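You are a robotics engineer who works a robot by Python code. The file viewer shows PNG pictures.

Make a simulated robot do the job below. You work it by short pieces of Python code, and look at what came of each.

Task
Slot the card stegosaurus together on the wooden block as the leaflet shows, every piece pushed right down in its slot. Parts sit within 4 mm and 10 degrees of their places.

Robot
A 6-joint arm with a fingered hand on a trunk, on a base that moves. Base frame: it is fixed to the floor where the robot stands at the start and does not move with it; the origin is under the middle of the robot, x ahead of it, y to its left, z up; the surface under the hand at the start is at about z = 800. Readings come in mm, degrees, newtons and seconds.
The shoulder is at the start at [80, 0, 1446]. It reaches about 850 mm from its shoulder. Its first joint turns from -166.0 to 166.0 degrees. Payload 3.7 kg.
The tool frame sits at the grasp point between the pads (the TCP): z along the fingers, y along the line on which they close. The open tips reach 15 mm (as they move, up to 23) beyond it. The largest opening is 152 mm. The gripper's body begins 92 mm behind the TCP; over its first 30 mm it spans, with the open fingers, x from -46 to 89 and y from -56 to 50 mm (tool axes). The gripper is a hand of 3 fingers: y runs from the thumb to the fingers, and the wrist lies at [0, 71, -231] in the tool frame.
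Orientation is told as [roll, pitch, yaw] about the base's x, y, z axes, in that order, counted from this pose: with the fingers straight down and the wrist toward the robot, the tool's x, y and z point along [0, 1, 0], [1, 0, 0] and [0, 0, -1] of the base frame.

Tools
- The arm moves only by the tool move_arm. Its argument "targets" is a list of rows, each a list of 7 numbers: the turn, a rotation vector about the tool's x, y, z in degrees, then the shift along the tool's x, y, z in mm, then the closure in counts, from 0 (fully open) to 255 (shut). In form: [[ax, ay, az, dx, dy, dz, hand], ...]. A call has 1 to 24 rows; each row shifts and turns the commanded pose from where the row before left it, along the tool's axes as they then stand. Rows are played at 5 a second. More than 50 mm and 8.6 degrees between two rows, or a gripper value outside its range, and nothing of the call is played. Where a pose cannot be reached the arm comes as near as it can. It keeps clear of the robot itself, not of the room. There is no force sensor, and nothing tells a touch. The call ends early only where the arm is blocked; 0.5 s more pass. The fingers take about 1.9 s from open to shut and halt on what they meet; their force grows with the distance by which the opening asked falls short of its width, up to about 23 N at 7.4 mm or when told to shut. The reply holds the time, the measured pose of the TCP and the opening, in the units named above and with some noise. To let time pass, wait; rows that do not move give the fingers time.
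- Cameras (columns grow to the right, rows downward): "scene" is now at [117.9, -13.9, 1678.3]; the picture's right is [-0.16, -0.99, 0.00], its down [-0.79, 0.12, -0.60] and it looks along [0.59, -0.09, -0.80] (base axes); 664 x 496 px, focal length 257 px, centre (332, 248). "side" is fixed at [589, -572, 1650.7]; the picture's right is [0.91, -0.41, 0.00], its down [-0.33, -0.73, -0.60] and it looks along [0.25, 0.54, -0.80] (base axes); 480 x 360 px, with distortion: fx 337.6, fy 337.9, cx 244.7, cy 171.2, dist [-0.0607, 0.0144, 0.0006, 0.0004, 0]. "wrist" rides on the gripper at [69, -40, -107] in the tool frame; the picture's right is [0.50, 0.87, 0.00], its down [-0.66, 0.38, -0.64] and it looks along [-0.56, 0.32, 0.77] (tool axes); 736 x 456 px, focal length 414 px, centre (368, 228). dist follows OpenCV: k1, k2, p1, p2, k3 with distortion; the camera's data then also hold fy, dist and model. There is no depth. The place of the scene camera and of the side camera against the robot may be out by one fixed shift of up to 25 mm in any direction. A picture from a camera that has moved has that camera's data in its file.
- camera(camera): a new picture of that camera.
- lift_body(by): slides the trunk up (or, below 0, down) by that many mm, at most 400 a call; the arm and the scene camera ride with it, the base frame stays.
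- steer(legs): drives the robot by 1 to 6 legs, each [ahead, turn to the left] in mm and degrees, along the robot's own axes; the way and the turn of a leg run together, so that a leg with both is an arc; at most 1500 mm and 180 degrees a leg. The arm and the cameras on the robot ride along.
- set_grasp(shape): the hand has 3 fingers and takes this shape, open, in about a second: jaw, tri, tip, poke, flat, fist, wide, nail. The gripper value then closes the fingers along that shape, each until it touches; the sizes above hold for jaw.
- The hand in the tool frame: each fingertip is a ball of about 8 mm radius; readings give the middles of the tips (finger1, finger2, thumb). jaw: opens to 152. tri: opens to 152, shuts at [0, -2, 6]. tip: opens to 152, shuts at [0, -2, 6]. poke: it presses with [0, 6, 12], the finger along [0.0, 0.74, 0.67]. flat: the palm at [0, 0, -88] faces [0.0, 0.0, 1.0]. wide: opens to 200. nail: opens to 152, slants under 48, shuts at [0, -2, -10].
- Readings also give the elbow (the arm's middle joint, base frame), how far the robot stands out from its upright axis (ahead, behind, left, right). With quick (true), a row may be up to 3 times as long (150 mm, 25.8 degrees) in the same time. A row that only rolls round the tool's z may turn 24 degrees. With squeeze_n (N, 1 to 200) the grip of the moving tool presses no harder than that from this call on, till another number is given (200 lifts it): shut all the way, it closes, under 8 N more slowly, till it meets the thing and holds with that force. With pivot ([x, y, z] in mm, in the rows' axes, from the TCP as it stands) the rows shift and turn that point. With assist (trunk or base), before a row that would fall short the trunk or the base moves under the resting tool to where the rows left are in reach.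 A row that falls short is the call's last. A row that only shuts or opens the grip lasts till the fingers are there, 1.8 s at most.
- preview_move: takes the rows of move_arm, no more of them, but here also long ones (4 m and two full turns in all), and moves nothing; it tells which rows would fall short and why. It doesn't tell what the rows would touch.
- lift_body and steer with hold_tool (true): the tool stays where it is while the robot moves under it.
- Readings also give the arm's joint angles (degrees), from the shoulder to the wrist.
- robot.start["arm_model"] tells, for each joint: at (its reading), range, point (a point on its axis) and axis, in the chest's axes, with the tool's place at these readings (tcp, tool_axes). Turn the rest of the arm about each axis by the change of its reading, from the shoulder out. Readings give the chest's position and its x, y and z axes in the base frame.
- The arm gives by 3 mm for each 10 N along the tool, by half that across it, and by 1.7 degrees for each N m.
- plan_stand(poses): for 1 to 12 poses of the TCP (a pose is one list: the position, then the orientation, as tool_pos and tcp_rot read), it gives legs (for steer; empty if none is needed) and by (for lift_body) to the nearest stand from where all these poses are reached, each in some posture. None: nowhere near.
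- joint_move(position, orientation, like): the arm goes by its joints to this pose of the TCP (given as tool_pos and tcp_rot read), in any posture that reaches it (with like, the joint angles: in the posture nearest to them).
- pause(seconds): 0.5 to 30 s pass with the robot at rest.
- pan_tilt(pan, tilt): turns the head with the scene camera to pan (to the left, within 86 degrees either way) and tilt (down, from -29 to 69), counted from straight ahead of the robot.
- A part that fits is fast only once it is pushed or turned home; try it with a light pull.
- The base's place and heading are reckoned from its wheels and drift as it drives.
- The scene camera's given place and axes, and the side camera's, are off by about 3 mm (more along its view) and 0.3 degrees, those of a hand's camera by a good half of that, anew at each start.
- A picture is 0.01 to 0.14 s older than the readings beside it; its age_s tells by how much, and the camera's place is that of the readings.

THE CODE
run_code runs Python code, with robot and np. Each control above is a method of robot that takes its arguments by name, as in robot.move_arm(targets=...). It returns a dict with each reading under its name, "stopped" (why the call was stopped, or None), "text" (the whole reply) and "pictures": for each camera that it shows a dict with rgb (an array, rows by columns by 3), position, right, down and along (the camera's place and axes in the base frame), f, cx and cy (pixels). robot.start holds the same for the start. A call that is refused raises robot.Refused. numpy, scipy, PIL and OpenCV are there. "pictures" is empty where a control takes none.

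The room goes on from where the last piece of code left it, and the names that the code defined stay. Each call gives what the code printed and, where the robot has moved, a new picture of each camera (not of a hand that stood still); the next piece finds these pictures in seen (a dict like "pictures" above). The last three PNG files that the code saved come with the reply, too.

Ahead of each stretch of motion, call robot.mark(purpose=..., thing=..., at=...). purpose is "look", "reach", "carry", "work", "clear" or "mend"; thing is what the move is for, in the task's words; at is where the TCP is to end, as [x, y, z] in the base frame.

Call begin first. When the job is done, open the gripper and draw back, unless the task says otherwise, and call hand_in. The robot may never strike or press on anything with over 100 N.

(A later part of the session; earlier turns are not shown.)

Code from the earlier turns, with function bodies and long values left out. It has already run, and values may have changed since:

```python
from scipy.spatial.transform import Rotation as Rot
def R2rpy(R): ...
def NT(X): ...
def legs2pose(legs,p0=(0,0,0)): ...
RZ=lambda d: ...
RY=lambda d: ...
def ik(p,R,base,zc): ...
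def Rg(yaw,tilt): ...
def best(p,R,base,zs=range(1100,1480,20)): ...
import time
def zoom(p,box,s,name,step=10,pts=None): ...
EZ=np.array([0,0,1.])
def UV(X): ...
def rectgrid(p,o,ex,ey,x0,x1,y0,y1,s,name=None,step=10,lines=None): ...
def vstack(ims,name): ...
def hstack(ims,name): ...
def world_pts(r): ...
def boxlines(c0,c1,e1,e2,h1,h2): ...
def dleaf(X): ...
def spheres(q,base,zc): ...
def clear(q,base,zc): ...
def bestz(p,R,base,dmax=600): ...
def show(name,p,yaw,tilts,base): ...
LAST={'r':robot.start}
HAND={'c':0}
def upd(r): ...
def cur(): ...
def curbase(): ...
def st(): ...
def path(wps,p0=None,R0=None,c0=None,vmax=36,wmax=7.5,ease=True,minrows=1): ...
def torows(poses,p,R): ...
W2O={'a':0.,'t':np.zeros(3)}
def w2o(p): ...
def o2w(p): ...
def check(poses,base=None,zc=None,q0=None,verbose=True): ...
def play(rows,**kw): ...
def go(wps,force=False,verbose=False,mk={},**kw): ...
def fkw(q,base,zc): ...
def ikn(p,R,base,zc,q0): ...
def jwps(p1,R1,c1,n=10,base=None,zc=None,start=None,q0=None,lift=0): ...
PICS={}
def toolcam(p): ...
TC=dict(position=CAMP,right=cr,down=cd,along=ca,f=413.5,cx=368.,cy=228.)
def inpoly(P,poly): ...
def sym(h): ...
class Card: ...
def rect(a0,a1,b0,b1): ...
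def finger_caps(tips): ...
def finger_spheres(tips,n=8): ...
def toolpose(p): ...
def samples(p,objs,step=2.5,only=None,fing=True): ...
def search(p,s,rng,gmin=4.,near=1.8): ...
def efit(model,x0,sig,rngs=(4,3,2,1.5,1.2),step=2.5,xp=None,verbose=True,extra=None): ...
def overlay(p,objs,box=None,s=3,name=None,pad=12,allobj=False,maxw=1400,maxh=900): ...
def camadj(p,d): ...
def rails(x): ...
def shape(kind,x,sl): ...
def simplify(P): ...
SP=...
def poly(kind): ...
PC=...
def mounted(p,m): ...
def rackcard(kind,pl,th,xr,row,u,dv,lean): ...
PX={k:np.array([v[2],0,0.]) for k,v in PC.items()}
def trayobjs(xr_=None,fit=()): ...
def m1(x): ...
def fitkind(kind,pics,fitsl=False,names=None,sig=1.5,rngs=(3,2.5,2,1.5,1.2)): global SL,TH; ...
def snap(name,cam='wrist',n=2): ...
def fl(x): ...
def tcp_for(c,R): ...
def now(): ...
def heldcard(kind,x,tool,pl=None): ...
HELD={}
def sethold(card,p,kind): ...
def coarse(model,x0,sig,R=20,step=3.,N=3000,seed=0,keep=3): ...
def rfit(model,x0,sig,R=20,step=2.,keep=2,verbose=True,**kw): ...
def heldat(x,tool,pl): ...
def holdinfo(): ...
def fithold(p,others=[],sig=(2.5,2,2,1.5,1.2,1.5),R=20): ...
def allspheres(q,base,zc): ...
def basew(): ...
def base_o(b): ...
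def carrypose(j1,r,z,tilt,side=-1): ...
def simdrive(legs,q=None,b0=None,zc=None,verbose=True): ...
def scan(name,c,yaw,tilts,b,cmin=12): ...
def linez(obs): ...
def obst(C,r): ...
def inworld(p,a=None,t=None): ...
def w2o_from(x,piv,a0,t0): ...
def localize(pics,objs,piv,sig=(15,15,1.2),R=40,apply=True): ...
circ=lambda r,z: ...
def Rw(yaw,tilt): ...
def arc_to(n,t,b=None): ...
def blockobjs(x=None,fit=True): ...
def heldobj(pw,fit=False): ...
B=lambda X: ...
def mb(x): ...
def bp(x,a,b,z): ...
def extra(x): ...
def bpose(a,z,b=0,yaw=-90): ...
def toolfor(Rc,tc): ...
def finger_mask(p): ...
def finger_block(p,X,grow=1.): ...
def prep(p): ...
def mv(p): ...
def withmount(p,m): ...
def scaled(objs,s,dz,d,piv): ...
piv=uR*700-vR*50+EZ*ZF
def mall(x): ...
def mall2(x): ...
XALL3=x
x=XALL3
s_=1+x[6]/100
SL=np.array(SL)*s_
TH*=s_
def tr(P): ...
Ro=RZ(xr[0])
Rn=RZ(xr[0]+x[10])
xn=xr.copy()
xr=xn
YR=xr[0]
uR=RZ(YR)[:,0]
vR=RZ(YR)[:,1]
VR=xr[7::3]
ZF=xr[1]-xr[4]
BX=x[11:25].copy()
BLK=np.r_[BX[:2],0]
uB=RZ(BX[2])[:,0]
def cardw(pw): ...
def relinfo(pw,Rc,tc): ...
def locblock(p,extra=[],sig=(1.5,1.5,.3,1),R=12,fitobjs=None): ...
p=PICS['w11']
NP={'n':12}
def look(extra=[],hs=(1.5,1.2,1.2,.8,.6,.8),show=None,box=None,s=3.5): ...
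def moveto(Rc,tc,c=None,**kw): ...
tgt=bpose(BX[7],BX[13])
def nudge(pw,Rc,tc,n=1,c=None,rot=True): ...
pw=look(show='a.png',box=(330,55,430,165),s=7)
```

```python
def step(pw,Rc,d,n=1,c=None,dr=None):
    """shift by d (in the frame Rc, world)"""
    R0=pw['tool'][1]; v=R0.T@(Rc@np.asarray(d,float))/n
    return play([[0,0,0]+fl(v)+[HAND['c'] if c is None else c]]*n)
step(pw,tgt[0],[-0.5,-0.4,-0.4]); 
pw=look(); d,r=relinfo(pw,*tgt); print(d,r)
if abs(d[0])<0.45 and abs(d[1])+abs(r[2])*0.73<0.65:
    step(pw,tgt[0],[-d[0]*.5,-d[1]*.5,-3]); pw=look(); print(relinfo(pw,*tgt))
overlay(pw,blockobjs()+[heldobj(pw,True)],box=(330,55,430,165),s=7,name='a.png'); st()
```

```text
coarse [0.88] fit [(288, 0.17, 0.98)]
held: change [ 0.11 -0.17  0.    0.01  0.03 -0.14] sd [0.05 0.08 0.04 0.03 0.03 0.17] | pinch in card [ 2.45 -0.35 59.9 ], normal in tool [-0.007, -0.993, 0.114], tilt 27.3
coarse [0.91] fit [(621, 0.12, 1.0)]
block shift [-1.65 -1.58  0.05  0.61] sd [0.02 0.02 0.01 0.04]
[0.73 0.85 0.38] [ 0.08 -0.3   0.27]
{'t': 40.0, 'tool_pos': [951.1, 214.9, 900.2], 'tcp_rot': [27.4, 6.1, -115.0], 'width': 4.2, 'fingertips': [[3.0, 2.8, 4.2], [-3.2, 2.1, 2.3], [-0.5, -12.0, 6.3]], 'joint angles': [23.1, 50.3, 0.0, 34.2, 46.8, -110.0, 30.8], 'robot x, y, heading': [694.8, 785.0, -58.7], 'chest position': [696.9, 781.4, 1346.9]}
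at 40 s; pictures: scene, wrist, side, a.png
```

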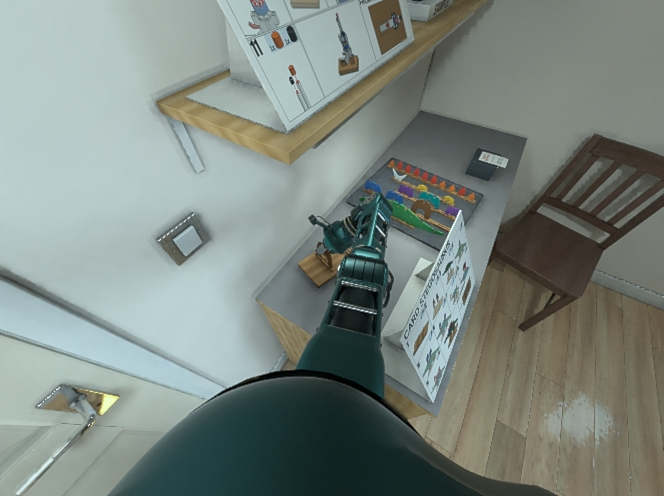

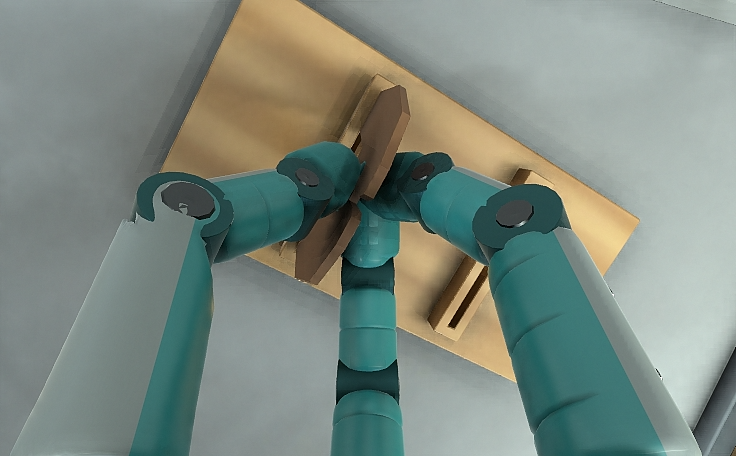

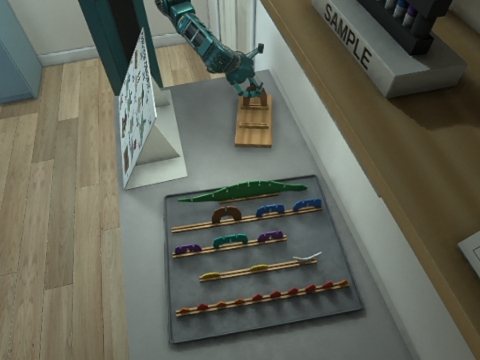

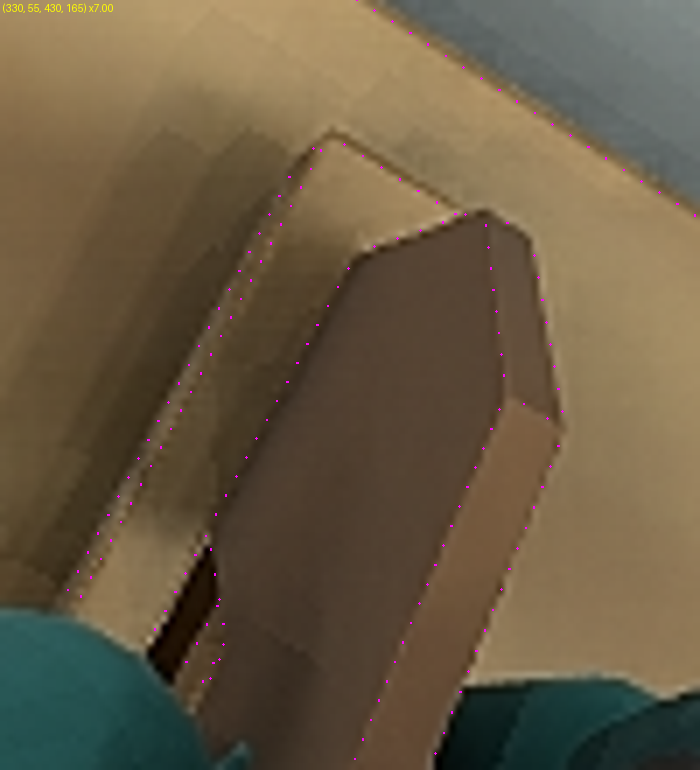

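```python
a0,t0=PICS['w11']['w2o']
for k in ['w11','w13','w14','w15','w16']:
    p=PICS[k]; tw,Rw_=inworld(p)['tool']; true=RZ(a0)@tw+t0; s=p['state']
    print(k,s['t'],'true',true,'cam-true',p['tool'][0]-true,'read-true',s['tool_pos']-true,'rot',R2rpy(p['tool'][1]),s['tcp_rot'],s['joint angles'],s['chest position'],s['chest axes'][2])
for i in range(3):
    r=robot.camera(camera='wrist'); q=r['pictures']['wrist']; print(q['position'],q['age_s'],r['text']); time.sleep(.3)
print(LAST['r']['text'])
```

```text
w11 37.3 true [949.46 211.92 936.6 ] cam-true [0. 0. 0.] read-true [2.34 0.48 1.1 ] rot [  26.69    6.19 -115.53] [26.7, 6.3, -115.6] [23.0, 50.9, 0.0, 35.5, 47.0, -111.1, 33.0] [697.0, 782.4, 1375.7] [0.0001, -0.0006, 1.0]
w13 38.3 true [949.36 212.1  909.92] cam-true [-0.17  1.33  0.24] read-true [1.84 0.1  2.78] rot [  26.87    6.18 -115.53] [26.7, 6.1, -115.5] [23.0, 50.6, 0.0, 36.4, 47.2, -111.5, 33.5] [696.8, 781.5, 1346.8] [-0.0001, 0.0, 1.0]
w14 39.0 true [949.22 216.36 901.79] cam-true [ 0.46 -0.17  0.23] read-true [ 1.88 -1.06  2.21] rot [  27.2     5.68 -115.52] [27.1, 5.7, -115.6] [23.0, 48.8, 0.0, 38.2, 47.2, -111.2, 33.1] [696.9, 781.4, 1346.9] [0.0, 0.0, 1.0]
w15 39.6 true [950.3  215.98 899.01] cam-true [1.31 1.08 0.68] read-true [1.8  0.12 1.19] rot [  27.63    6.2  -115.02] [27.4, 6.3, -114.9] [23.0, 50.1, 0.0, 34.6, 46.9, -110.1, 31.1] [696.9, 781.1, 1346.9] [0.0, -0.0003, 1.0]
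w16 40.0 true [950.46 216.34 898.37] cam-true [-0.37 -0.47  1.28] read-true [ 0.64 -1.44  1.83] rot [  27.57    6.08 -114.96] [27.4, 6.1, -115.0] [23.1, 50.3, 0.0, 34.2, 46.8, -110.0, 30.8] [696.9, 781.4, 1346.9] [0.0, 0.0, 1.0]
[ 972.   234.7 1030.1] 0.103 taken
[ 972.   234.7 1030.1] 0.103 taken
[ 972.   234.7 1030.1] 0.103 taken
t: 40.0
tool_pos: [951.1, 214.9, 900.2]
tcp_rot: [27.4, 6.1, -115.0]
width: 4.2
shape: tip
fingertips: [[3.0, 2.8, 4.2], [-3.2, 2.1, 2.3], [-0.5, -12.0, 6.3]]
joint angles: [23.1, 50.3, 0.0, 34.2, 46.8, -110.0, 30.8]
elbow: [775.6, 432.0, 1153.9]
joints allow a turn about the tool's z of: [130.0, -210.0]
trunk travel left (down, up): [-709.0, 131.0]
robot x, y, heading: [694.8, 785.0, -58.7]
stands out: [654.0, 268.0, 304.0, 304.0]
chest position: [696.9, 781.4, 1346.9]
chest axes: [[0.5204, -0.8539, 0.0], [0.8539, 0.5204, 0.0], [0.0, 0.0, 1.0]]
head pan, tilt: [-8.9, 53.2]
at 40 s; pictures: none, as the robot has not moved
```

```python
upd(robot.pause(seconds=0.5)); pw=look(); print(relinfo(pw,*tgt)); st()
```

```text
coarse [0.9] fit [(293, 0.17, 0.98)]
held: change [-0.17  0.16  0.   -0.02 -0.02  0.28] sd [0.04 0.08 0.04 0.03 0.03 0.17] | pinch in card [ 2.47 -0.33 59.62], normal in tool [-0.009, -0.993, 0.117], tilt 27.4
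coarse [0.94] fit [(636, 0.11, 0.99)]
block shift [ 0.59  0.5   0.02 -0.08] sd [0.02 0.02 0.01 0.04]
(array([ 0.35, -0.01,  0.74]), array([-0.08, -0.14,  0.26]))
{'t': 40.5, 'tool_pos': [951.1, 214.9, 900.2], 'tcp_rot': [27.4, 6.1, -115.0], 'width': 4.2, 'fingertips': [[3.0, 2.8, 4.2], [-3.2, 2.1, 2.3], [-0.5, -12.0, 6.3]], 'joint angles': [23.1, 50.3, 0.0, 34.2, 46.8, -109.9, 30.8], 'robot x, y, heading': [694.8, 785.0, -58.7], 'chest position': [696.9, 781.4, 1346.9]}
at 41 s; pictures: scene, wrist, side
```

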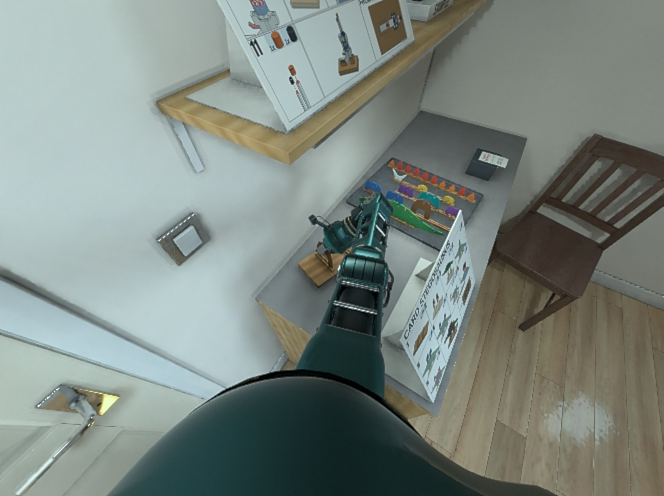

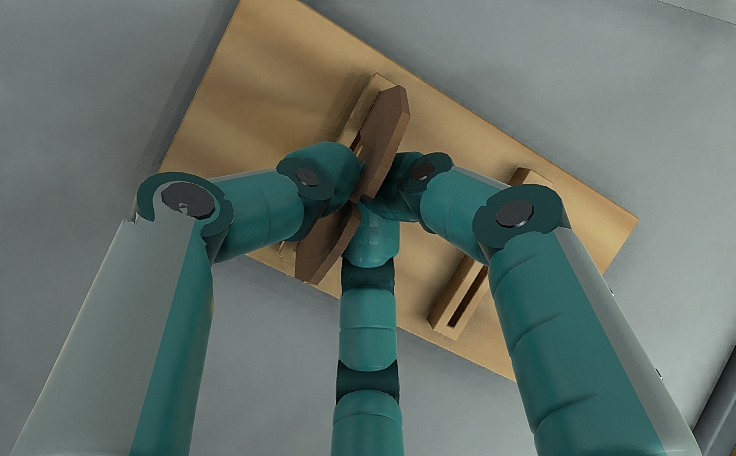

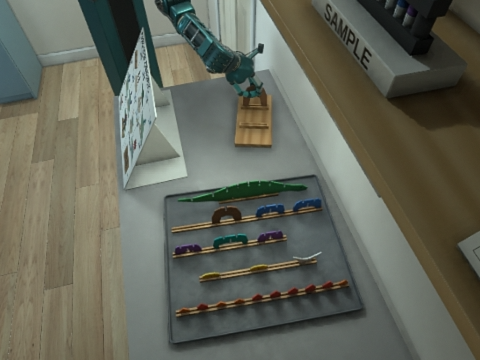

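```python
def step(pw,Rc,d,n=1,c=None,settle=2,rot=(0,0,0)):
    R0=pw['tool'][1]; v=R0.T@(Rc@np.asarray(d,float))/n; cc=HAND['c'] if c is None else c
    return play([[0,0,0]+fl(v)+[cc]]*n+[[0,0,0,0,0,0,cc]]*settle)
robot.mark(purpose='work',thing='push the first leg piece down into the far pocket',at=fl(toolfor(*bpose(BX[7],0))[0]))
step(pw,tgt[0],[-0.3,0,-4.5],n=3)
pw=look(show='a.png',box=(330,55,430,165),s=7); print(relinfo(pw,*tgt)); st()
```

```text
coarse [0.86] fit [(290, 0.18, 0.98)]
held: change [ 0.05 -0.12 -0.07  0.02  0.02 -0.25] sd [0.05 0.08 0.04 0.03 0.03 0.17] | pinch in card [ 2.44 -0.35 59.88], normal in tool [-0.007, -0.993, 0.116], tilt 27.3
coarse [0.92] fit [(643, 0.14, 0.99)]
block shift [-0.23  0.11 -0.08 -0.9 ] sd [0.02 0.02 0.01 0.04]
(array([-0.03,  0.31, -3.42]), array([ 0.03, -0.19,  0.18]))
{'t': 41.6, 'tool_pos': [951.8, 216.2, 896.3], 'tcp_rot': [27.5, 6.1, -115.0], 'width': 4.2, 'fingertips': [[3.0, 2.8, 4.2], [-3.2, 2.1, 2.3], [-0.5, -12.0, 6.3]], 'joint angles': [23.1, 50.4, 0.0, 33.1, 46.6, -109.3, 30.0], 'robot x, y, heading': [694.8, 785.0, -58.7], 'chest position': [696.9, 781.4, 1346.9]}
at 42 s; pictures: scene, wrist, side, a.png
```

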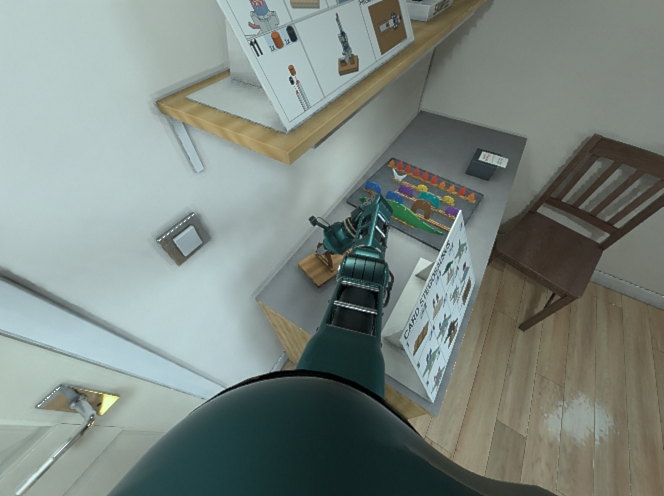

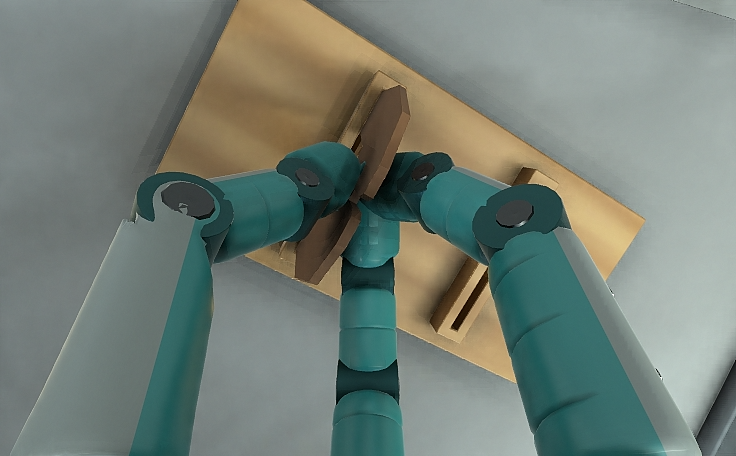

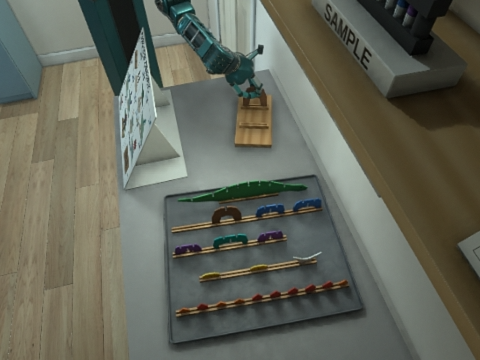

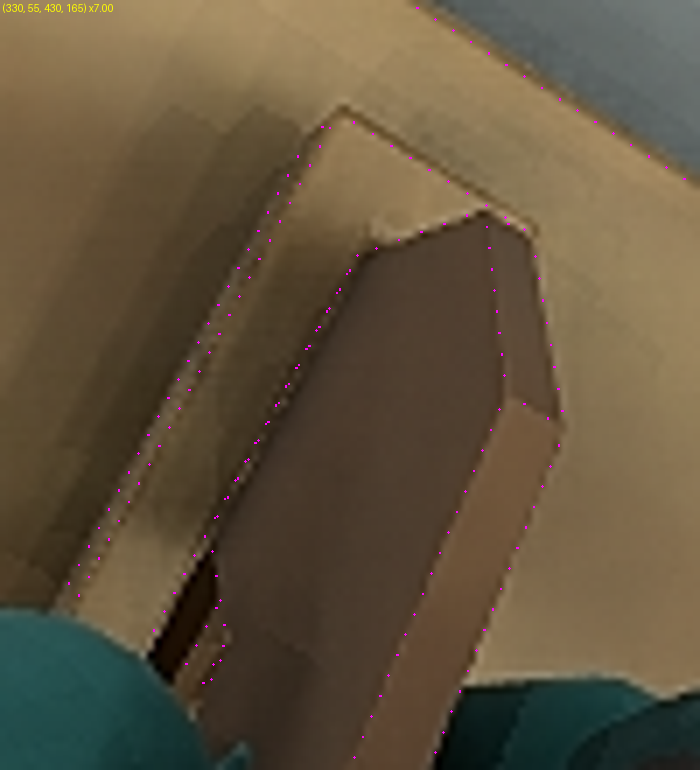

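```python
step(pw,tgt[0],[0,-0.2,-13.2],n=4)
pw=look(hs=(2.5,1.5,1.5,1.2,1,2)); print(relinfo(pw,*bpose(BX[7],0))); st()
overlay(pw,blockobjs()+[heldobj(pw,True)],box=(270,50,470,300),s=3.5,name='a.png')
```

```text
coarse [0.83, 0.74] fit [(282, 0.16, 0.96)]
held: change [ 0.3   0.7  -0.36 -0.06 -0.2   0.4 ] sd [0.05 0.09 0.04 0.04 0.04 0.19] | pinch in card [ 2.51 -0.15 59.48], normal in tool [0.001, -0.993, 0.115], tilt 28.0
coarse [0.93] fit [(679, 0.13, 0.99)]
block shift [ 0.54 -0.14  0.14  0.42] sd [0.02 0.02 0.01 0.03]
(array([-0.56, -0.61,  0.74]), array([ 0.27,  0.2 , -0.12]))
{'t': 43.2, 'tool_pos': [950.3, 213.4, 886.1], 'tcp_rot': [27.7, 6.1, -115.0], 'width': 4.3, 'fingertips': [[3.0, 2.8, 4.2], [-3.2, 2.1, 2.3], [0.5, -10.4, 6.6]], 'joint angles': [23.2, 53.2, 0.0, 24.5, 45.4, -105.3, 25.5], 'robot x, y, heading': [694.8, 785.0, -58.7], 'chest position': [696.9, 783.4, 1347.6]}
at 43 s; pictures: scene, wrist, side, a.png
```

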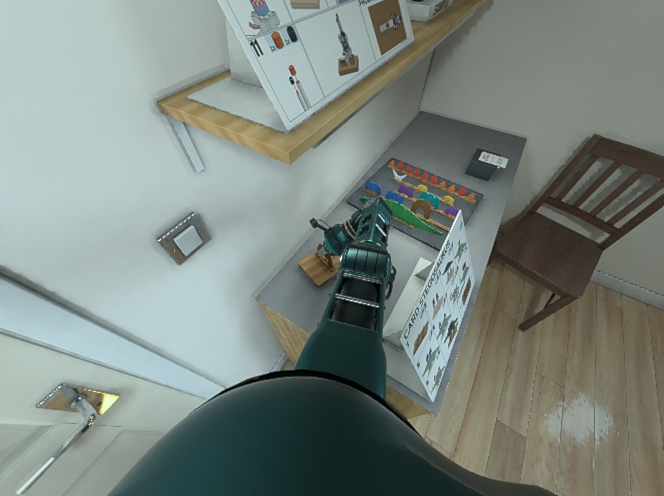

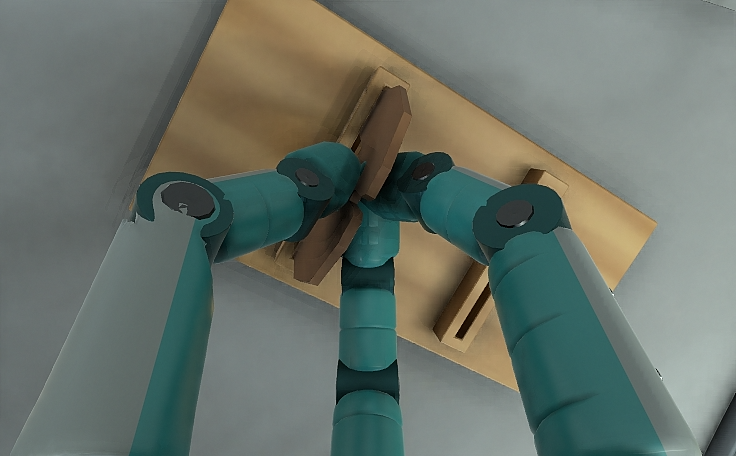

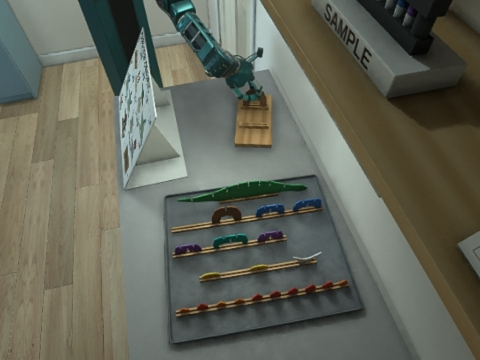

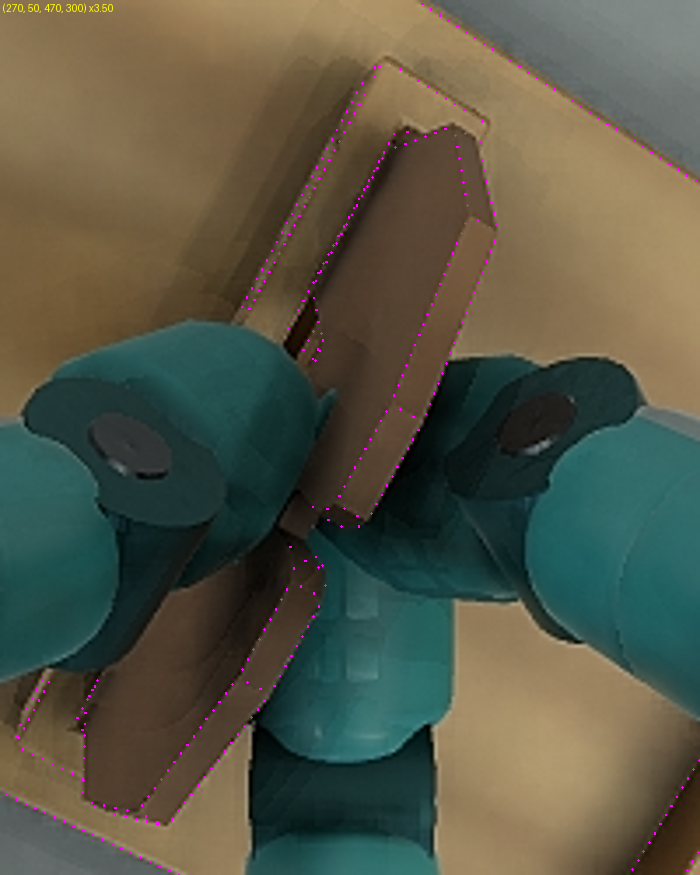

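```python
robot.mark(purpose='work',thing='light pull on the first leg piece',at=fl(cur()[0]+EZ*5))
z0=pw['tool'][0][2]
step(pw,tgt[0],[0,0,5.5],n=2)
pw=look(hs=(2.5,1.5,1.5,1.2,1,2)); print(relinfo(pw,*bpose(BX[7],0)),'hand rose',pw['tool'][0][2]-z0); st()
```

```text
coarse [0.81, 0.73] fit [(292, 0.19, 0.98)]
held: change [-0.33 -0.7   0.36  0.06  0.15 -0.2 ] sd [0.05 0.08 0.04 0.03 0.04 0.18] | pinch in card [ 2.45 -0.3  59.68], normal in tool [-0.007, -0.993, 0.117], tilt 27.3
coarse [0.9] fit [(666, 0.14, 0.98)]
block shift [-0.71  0.72 -0.12 -1.4 ] sd [0.02 0.02 0.01 0.03]
(array([0.82, 0.05, 1.55]), array([ 0.03, -0.14,  0.2 ])) hand rose 1.0316956947826839
{'t': 44.0, 'tool_pos': [952.0, 216.2, 887.4], 'tcp_rot': [27.4, 6.2, -115.0], 'width': 4.2, 'fingertips': [[3.0, 2.8, 4.2], [-3.2, 2.1, 2.3], [0.0, -12.7, 6.1]], 'joint angles': [23.1, 52.3, 0.0, 27.0, 45.6, -106.4, 26.9], 'robot x, y, heading': [694.8, 785.0, -58.7], 'chest position': [697.8, 782.4, 1347.5]}
at 44 s; pictures: scene, wrist, side
```

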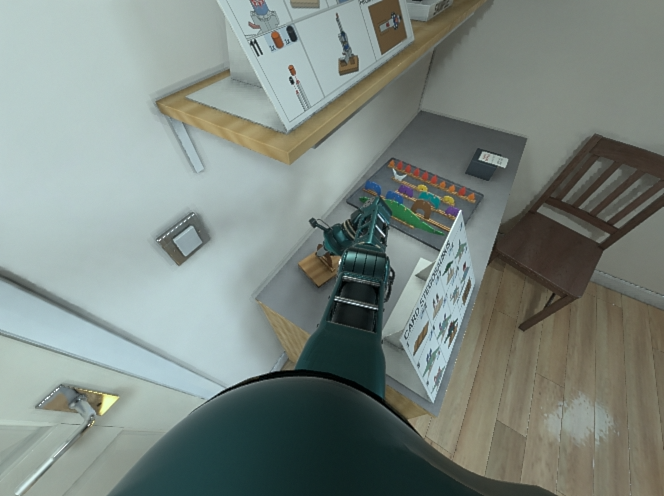

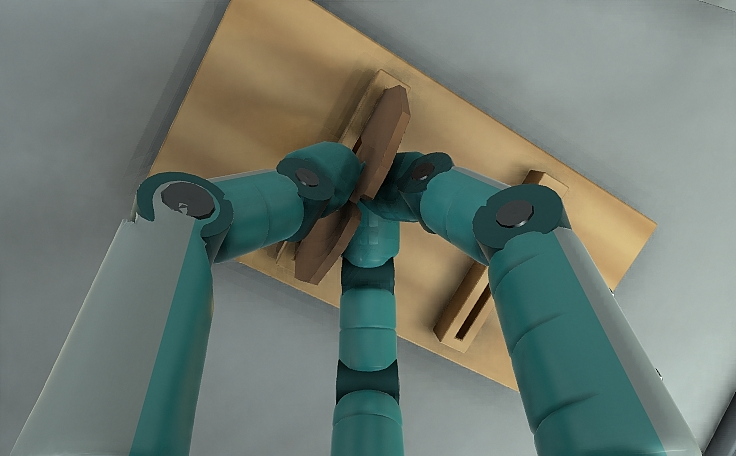

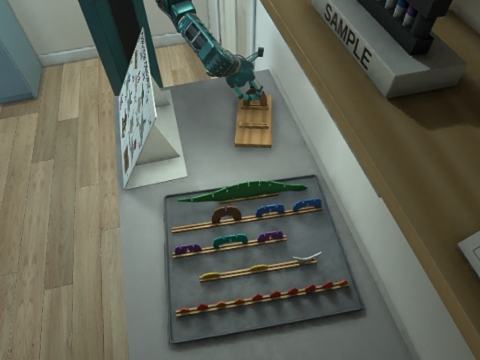

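```python
z0=pw['tool'][0][2]
step(pw,tgt[0],[0,0,2.5],n=1)
pw=look(hs=(2.5,1.5,1.5,1.2,1,2)); print(relinfo(pw,*bpose(BX[7],0)),'hand rose',pw['tool'][0][2]-z0); st()
```

```text
coarse [0.88, 0.76] fit [(291, 0.17, 0.97)]
held: change [-0.11 -0.03 -0.09  0.    0.05  0.02] sd [0.04 0.08 0.04 0.03 0.03 0.17] | pinch in card [ 2.45 -0.35 59.66], normal in tool [-0.007, -0.993, 0.119], tilt 27.3
coarse [0.93] fit [(659, 0.12, 0.99)]
block shift [ 1.01  0.84 -0.02  1.49] sd [0.02 0.02 0.01 0.03]
(array([0.29, 0.3 , 4.08]), array([-0.12, -0.24,  0.11])) hand rose 2.5121946297862223
{'t': 44.7, 'tool_pos': [951.8, 216.7, 889.9], 'tcp_rot': [27.6, 6.1, -115.0], 'width': 4.2, 'fingertips': [[3.0, 2.8, 4.2], [-3.2, 2.1, 2.3], [0.0, -12.7, 6.1]], 'joint angles': [23.1, 51.4, 0.0, 29.7, 46.0, -107.5, 28.1], 'robot x, y, heading': [694.8, 785.0, -58.7], 'chest position': [697.8, 782.3, 1347.5]}
at 45 s; pictures: scene, wrist, side
```

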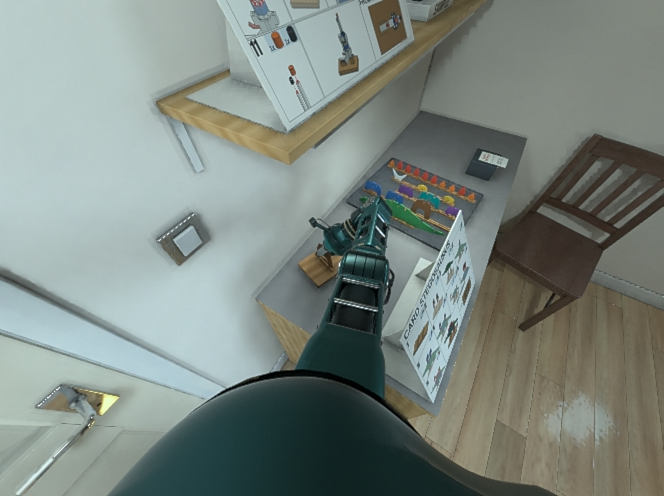

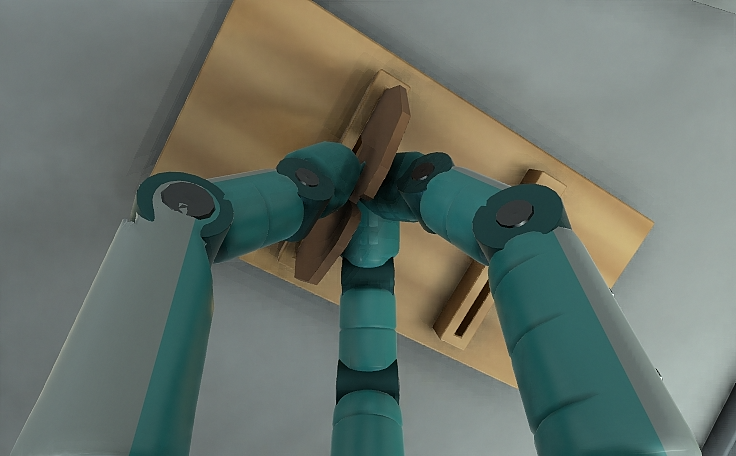

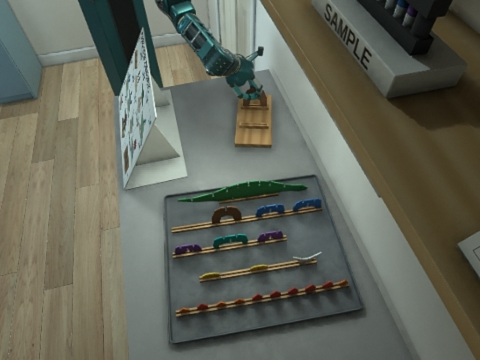

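```python
robot.mark(purpose='work',thing='press the first leg piece home',at=fl(cur()[0]-EZ*4))
z0=pw['tool'][0][2]
step(pw,tgt[0],[0,-0.2,-11.5],n=4)
pw=look(hs=(2.5,1.5,1.5,1.2,1,2)); print(relinfo(pw,*bpose(BX[7],0)),'hand sank',z0-pw['tool'][0][2]); st()
overlay(pw,blockobjs()+[heldobj(pw,True)],box=(270,50,470,300),s=3.5,name='a.png')
```

```text
coarse [0.81, 0.73] fit [(285, 0.16, 0.94)]
held: change [ 1.49  0.78  0.01 -0.02 -0.08  0.71] sd [0.04 0.07 0.04 0.03 0.03 0.15] | pinch in card [ 2.47 -0.29 58.95], normal in tool [0.005, -0.995, 0.096], tilt 28.0
coarse [0.9] fit [(683, 0.13, 0.99)]
block shift [-0.83 -1.52  0.06 -0.66] sd [0.02 0.02 0.01 0.03]
(array([0.69, 0.01, 0.92]), array([ 1.34, -0.04,  0.16])) hand sank 3.9206720091160605
{'t': 46.0, 'tool_pos': [951.0, 213.8, 886.5], 'tcp_rot': [28.0, 6.2, -114.9], 'width': 4.8, 'fingertips': [[3.0, 2.8, 4.2], [-3.2, 2.1, 2.3], [0.4, -10.5, 6.1]], 'joint angles': [23.2, 58.7, 0.0, 11.5, 44.4, -100.0, 20.0], 'robot x, y, heading': [694.8, 785.0, -58.7], 'chest position': [696.4, 784.0, 1348.1]}
at 46 s; pictures: scene, wrist, side, a.png
```

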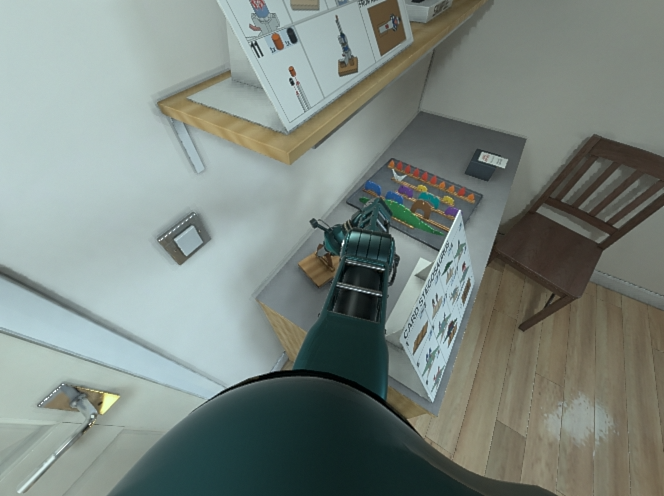

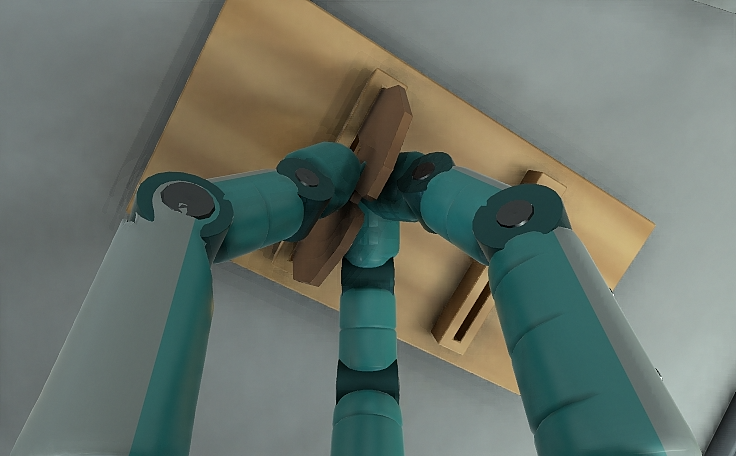

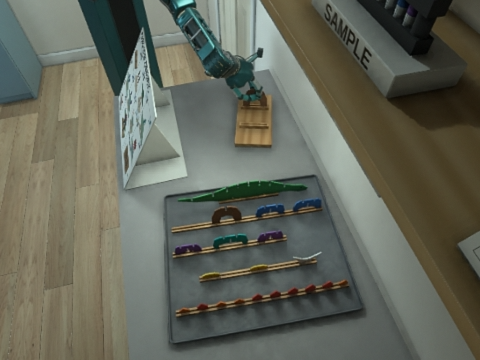

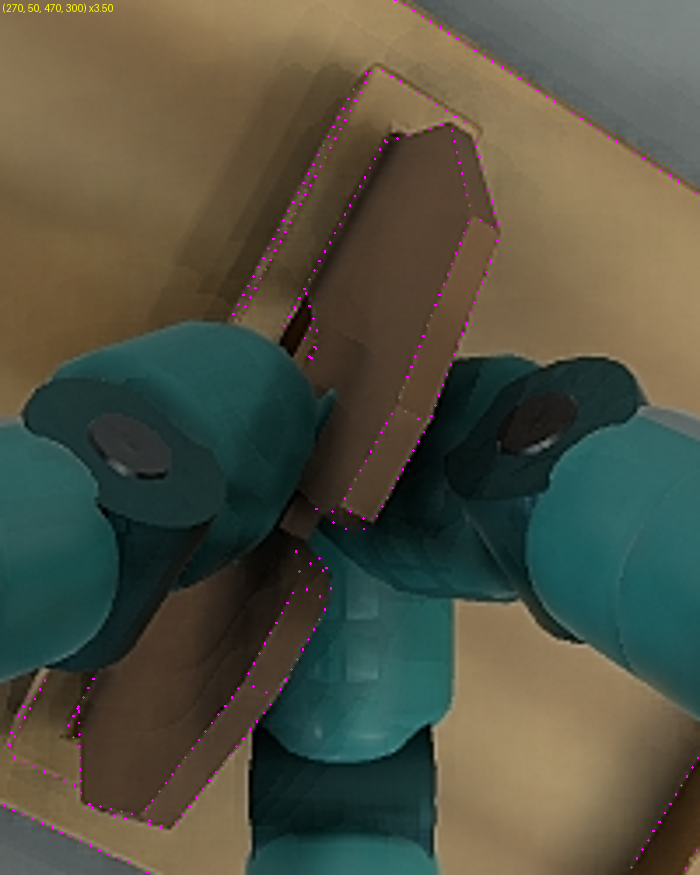

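```python
robot.mark(purpose='work',thing='light pull on the first leg piece',at=fl(cur()[0]+EZ*2))
z0=pw['tool'][0][2]
step(pw,tgt[0],[0,0.2,10.5],n=3)
pw=look(hs=(2.5,1.5,1.5,1.2,1,2)); print(relinfo(pw,*bpose(BX[7],0)),'hand rose',pw['tool'][0][2]-z0); st()
```

```text
coarse [0.8, 0.72] fit [(283, 0.13, 0.95)]
held: change [-0.66 -0.48 -0.13  0.03  0.06 -0.75] sd [0.05 0.07 0.04 0.03 0.04 0.16] | pinch in card [ 2.45 -0.36 59.7 ], normal in tool [0.002, -0.994, 0.107], tilt 27.6
coarse [0.94] fit [(657, 0.15, 0.99)]
block shift [0.47 1.07 0.02 0.52] sd [0.02 0.02 0.01 0.03]
(array([-0.14,  0.41,  4.17]), array([ 0.83,  0.08, -0.02])) hand rose 4.016412748608559
{'t': 47.1, 'tool_pos': [951.7, 215.2, 889.7], 'tcp_rot': [27.4, 6.1, -115.0], 'width': 4.7, 'fingertips': [[3.0, 2.8, 4.2], [-3.2, 2.1, 2.3], [0.1, -12.0, 5.5]], 'joint angles': [23.1, 52.1, 0.0, 27.7, 45.7, -106.8, 27.3], 'robot x, y, heading': [694.8, 785.0, -58.7], 'chest position': [697.8, 782.0, 1349.4]}
at 47 s; pictures: scene, wrist, side
```

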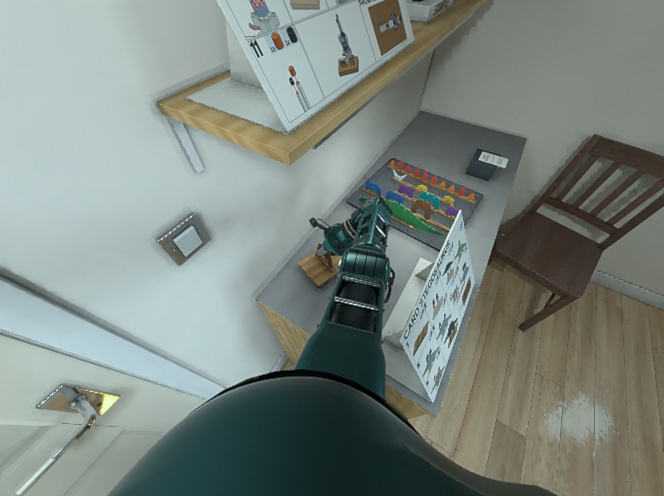

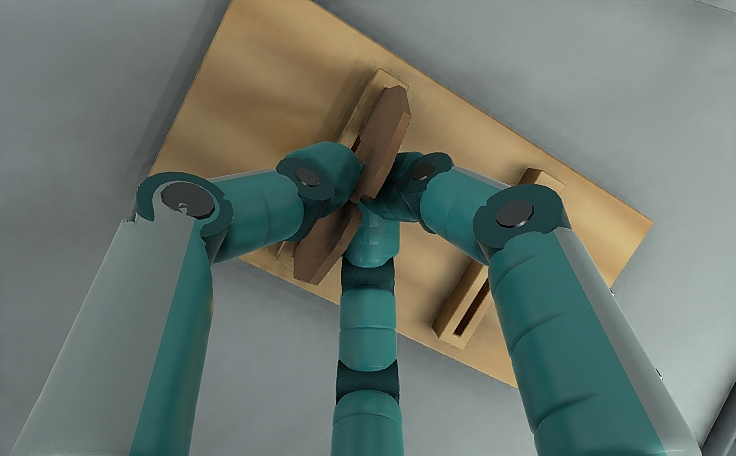

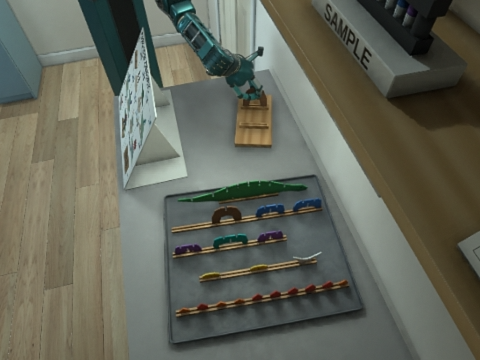

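```python
def nudge(pw,Rc,tc,n=1,c=None,rot=True,settle=2,tail=[]):
    t0,R0=pw['tool']; R=Rc@HELD['R'].T if rot else R0; t=tc-R@HELD['t']; cc=HAND['c'] if c is None else c
    rv=Rot.from_matrix(R0.T@R).as_rotvec(); poses=[(t0+(t-t0)*f,R0@Rot.from_rotvec(rv*f).as_matrix(),cc) for f in np.arange(1,n+1)/n]
    return play(torows(poses,t0,R0)+[[0,0,0,0,0,0,cc]]*settle+tail)
robot.mark(purpose='work',thing='seat the first leg piece',at=fl(cur()[0]-EZ*4))
nudge(pw,*bpose(BX[7],-0.5),n=2,settle=1)
robot.mark(purpose='clear',thing='let go of the first leg piece',at=fl(cur()[0]+EZ*60))
play([[0,0,0,0,0,0,240],[0,0,0,0,0,0,222],[0,0,0,0,0,0,200],[0,0,0,0,0,0,200]]); st()
ASM={}   # name -> (kind, R, t) in the block's frame
def blkframe(): return RZ(BX[2]),np.array([BX[0],BX[1],BX[3]])
def asmcard(name,fit=False,x=None):
    kind,R,t=ASM[name]; Rb,tb=blkframe()
    if x is not None: t=t+R@x[3:6]; R=R@Rot.from_rotvec(np.radians(x[:3])).as_matrix()
    return Card(poly(kind),TH,Rb@R,tb+Rb@t,fit=fit,name=name)
def asmobjs(fit=(),skip=()): return [asmcard(k,fit=(k in fit or 'all' in fit)) for k in ASM if k not in skip]
def fitasm(pws,name,sig=(2,.7,.7,.7,.7,1.5),R=20,nominal=None):
    oth=[o for o in blockobjs(fit=False)]+asmobjs(skip=(name,))
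    x,sd=rfit(lambda x:[(q,[asmcard(name,True,x)]+oth+([heldobj(q)] if HELD.get('kind') else [])) for q in pws],np.zeros(6),sig,R=R)
    c=asmcard(name,True,x); Rb,tb=blkframe(); ASM[name]=(ASM[name][0],Rb.T@c.R,Rb.T@(c.t-tb))
    print(name,'change',x,'sd',sd,'-> at',ASM[name][2],'rot',Rot.from_matrix(NOM[name][0].T@ASM[name][1]).as_rotvec(degrees=True),'off',ASM[name][2]-NOM[name][1])
NOM={}
def place(name,kind,R,t): ASM[name]=(kind,R,np.array(t,float)); NOM[name]=(R,np.array(t,float))
HELD.clear(); place('legT','leg',RZ(-90),[BX[7],0,0.7])
pw=look(extra=asmobjs()); fitasm([pw],'legT')
overlay(pw,blockobjs()+asmobjs(('all',)),box=(270,50,470,300),s=3.5,name='a.png')
```

```text
{'t': 49.8, 'tool_pos': [952.3, 216.2, 885.3], 'tcp_rot': [27.5, 5.5, -115.1], 'width': 31.9, 'fingertips': [[21.0, 12.9, 5.8], [-21.4, 12.5, 6.6], [0.4, -24.6, 6.3]], 'joint angles': [23.0, 51.7, 0.0, 27.7, 45.2, -105.9, 26.6], 'robot x, y, heading': [694.8, 785.0, -58.7], 'chest position': [696.5, 781.4, 1348.8]}
coarse [0.91] fit [(765, 0.2, 0.99)]
block shift [ 0.12 -0.3  -0.12  0.17] sd [0.02 0.02 0.02 0.03]
coarse [0.7, 0.62] fit [(334, 0.14, 0.95)]
legT change [ 2.29 -0.06 -0.02 -0.15  0.07  0.4 ] sd [0.05 0.06 0.04 0.07 0.05 0.14] -> at [44.69  0.15  1.1 ] rot [ 2.29 -0.06 -0.02] off [0.07 0.15 0.4 ]
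at 50 s; pictures: scene, wrist, side, a.png
```

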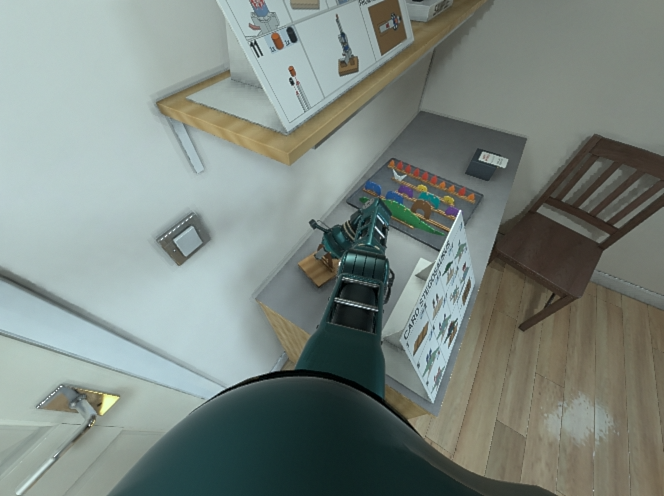

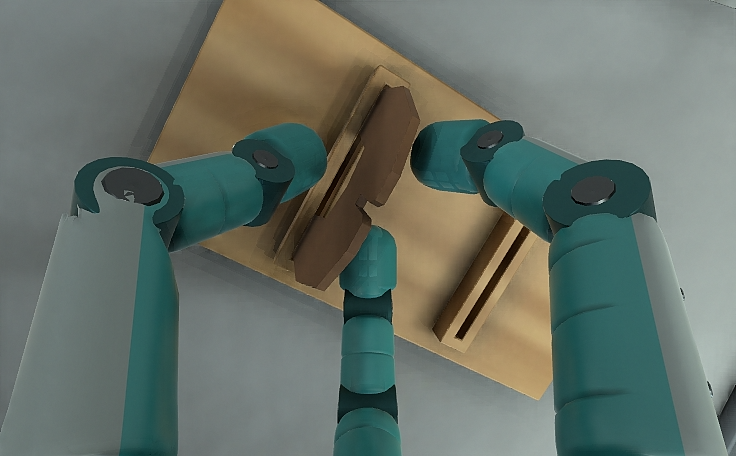

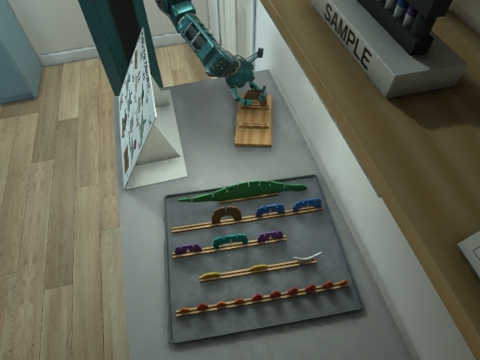

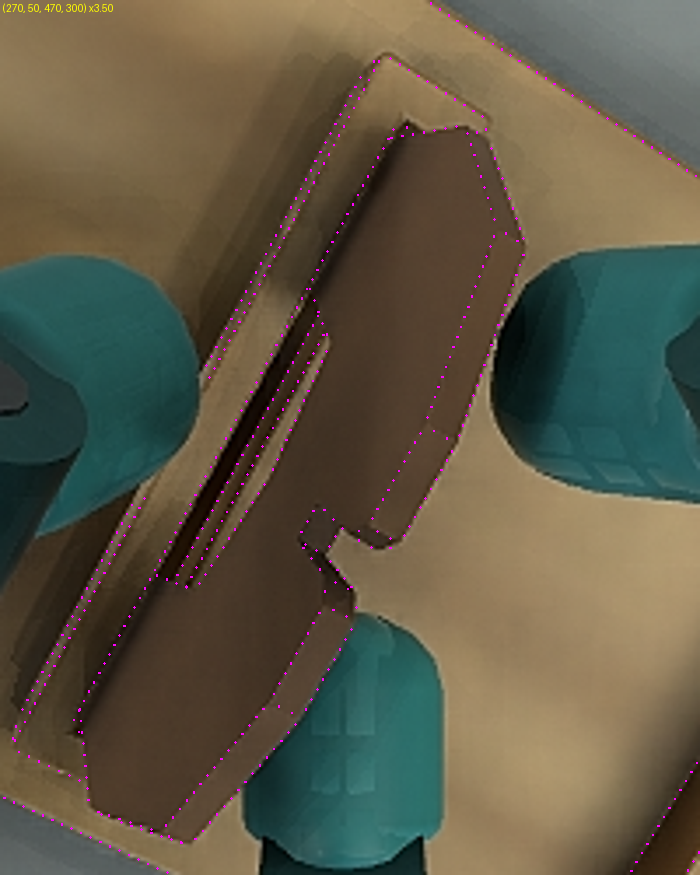

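```python
def model_clear(poses,skip=()):
    """least gap between finger/hand spheres and what stands on the block"""
    out=[]
    for p,R,c in poses:
        r=np.interp(c,[0,120,195,205,222,255],[84,48,26,21,16,8]); tips=[[r*.866,r*.5,6],[-r*.866,r*.5,6],[0,-r,6]]
        S=finger_spheres(tips,6); S[:,3]-=1; S=np.vstack([S,[[76,-44,-116,24],[0,0,-125,48]]]); C=o2w(S[:,:3]@R.T+p)
        out.append(min([(dcard(o,C)-S[:,3]).min() for o in asmobjs(skip=skip)]+[999]))
    return np.array(out)
def dcard(o,X):
    x=(X-o.t)@o.R; P=x[:,[0,2]]; a=o.poly; b=np.roll(a,-1,0); e=b-a
    t=np.clip(((P[:,None]-a)*e).sum(-1)/np.maximum((e*e).sum(-1),1e-9),0,1); d2=np.linalg.norm(P[:,None]-a-t[...,None]*e,axis=-1).min(1); d2[inpoly(P,a)]=0
    return np.hypot(d2,np.maximum(np.abs(x[:,1])-o.th/2,0))
def roomclear(poses,base=None,zc=None,q0=None):
    if base is None: base,zc=curbase()
    q=np.array(LAST['r']['joint angles']) if q0 is None else q0; w={}
    for p,R,c in poses:
        q=ikn(p,R,base,zc,q)
        for k,v in obst(*allspheres(q,base,zc)).items(): w[k]=min(w.get(k,999),round(float(v)))
    return w
t0,R0=pw['tool']; t0=w2o(t0); R0=RZ(W2O['a'])@R0; base,zc=curbase(); ub=RZ(W2O['a'])@uB
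up=(t0+EZ*52-ub*2,R0@RY(14),185); qu=ikn(up[0],up[1],base,zc,np.array(LAST['r']['joint angles'])); print(qu)
pc,Rc=carrypose(55,420,1150,45,side=1); qc=ikn(pc,Rc,base,zc,qu); print(qc)
wp=[up]+jwps(pc,Rc,195,n=8,start=up,q0=qu,lift=30)
poses,rows=path(wp,p0=t0,R0=R0,vmax=42); check(poses); print(len(rows),model_clear(poses).round(),roomclear(poses)); print([NT(o2w(p[0])).round().tolist() for p in poses[::2]])
b0=basew(); l1=arc_to(465,935); b1=legs2pose([l1],b0); print(l1,b1)
legs=[l1,[-325*np.radians(90-b1[2]),90-b1[2]],[-480,0]]
simdrive(legs,q=qc)
for tb in [60,130]:
    scan('leg2',uR*733+vR*VR[0]+EZ*(ZF+60),75.1,[0,-10,-20,-30],(140,tb,90))
for b in [(615,905,-22)]: scan('leg near',BLK-uB*45+EZ*880,63,[0,-10,-20,-30],b); scan('leg near+',BLK-uB*45+EZ*930,63,[0,-10,-20,-30],b)
```

```text
[  27.35   40.95    0.     53.77   58.64 -113.66   31.04]
[ 55.    40.54   0.   106.57 -40.64 -99.24 -97.85]
NOT OK (reach,margin,clear,dq): [(591, 5, 50, 12), (575, 2, 32, 11), (562, 1, 25, 7), (556, 1, 21, 5), (555, 1, 15, 7), (550, 1, 10, 5), (545, 1, 6, 5), (538, 2, 0, 6), (532, 2, -4, 6), (526, 2, -8, 6), (519, 2, -14, 6), (513, 2, -16, 6), (507, 3, -20, 7), (500, 4, -24, 7), (493, 4, -26, 7), (485, 6, -28, 7), (480, 7, -26, 7), (471, 8, -25, 7), (463, 9, -24, 7), (455, 10, -20, 7), (445, 12, -17, 7), (438, 13, -13, 6), (427, 15, -9, 6), (422, 16, -7, 3)] [ 55.    40.54   0.   106.57 -40.64 -99.24 -97.85]
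24 [  5.   6.  17.  27.  44.  65.  89. 115. 141. 168. 196. 217. 234. 255. 279. 305. 334. 354. 376. 399. 423. 448. 475. 488.] {'leaf': -28, 'wall': 94, 'shelf': 167, 'handle': 281}
[[932.0, 363.0, 899.0], [929.0, 357.0, 942.0], [897.0, 310.0, 958.0], [865.0, 273.0, 980.0], [828.0, 243.0, 1005.0], [787.0, 219.0, 1030.0], [741.0, 201.0, 1054.0], [690.0, 193.0, 1076.0], [635.0, 190.0, 1095.0], [574.0, 199.0, 1112.0], [510.0, 220.0, 1128.0], [446.0, 255.0, 1145.0]]
[-136.0840230621924, 43.92807252214152] (np.float64(465.0), np.float64(935.0), np.float64(-4.715993155471379))
  leg (-136, 43.9) -> [465.  935.   -4.7] tcp [ 778.  389. 1149.]
  leg (-537, np.float64(94.7)) -> [113.3 611.1  90. ] tcp [ 631.  967. 1149.]
  leg (-480, 0) -> [113.3 131.1  90. ] tcp [ 631.  487. 1149.]
{'leaf': -32, 'wall': 188, 'shelf': 46, 'handle': 154, 'cab': 289, 'chair': 457}
leg2      75.1  | 0: -- | -10: c60 1050-1280 | -20: c63 1050-1360 | -30: c58 1050-1410
leg2      75.1  | 0: -- | -10: c45 1050-1220 | -20: c54 1070-1330 | -30: c58 1080-1380
leg near  63  | 0: c86 1050-1280 | -10: c95 1050-1350 | -20: c105 1050-1390 | -30: c116 1050-1410
leg near+ 63  | 0: c86 1050-1330 | -10: c95 1050-1400 | -20: c105 1050-1440 | -30: c116 1050-1460
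at 50 s; pictures: none, as the robot has not moved
```

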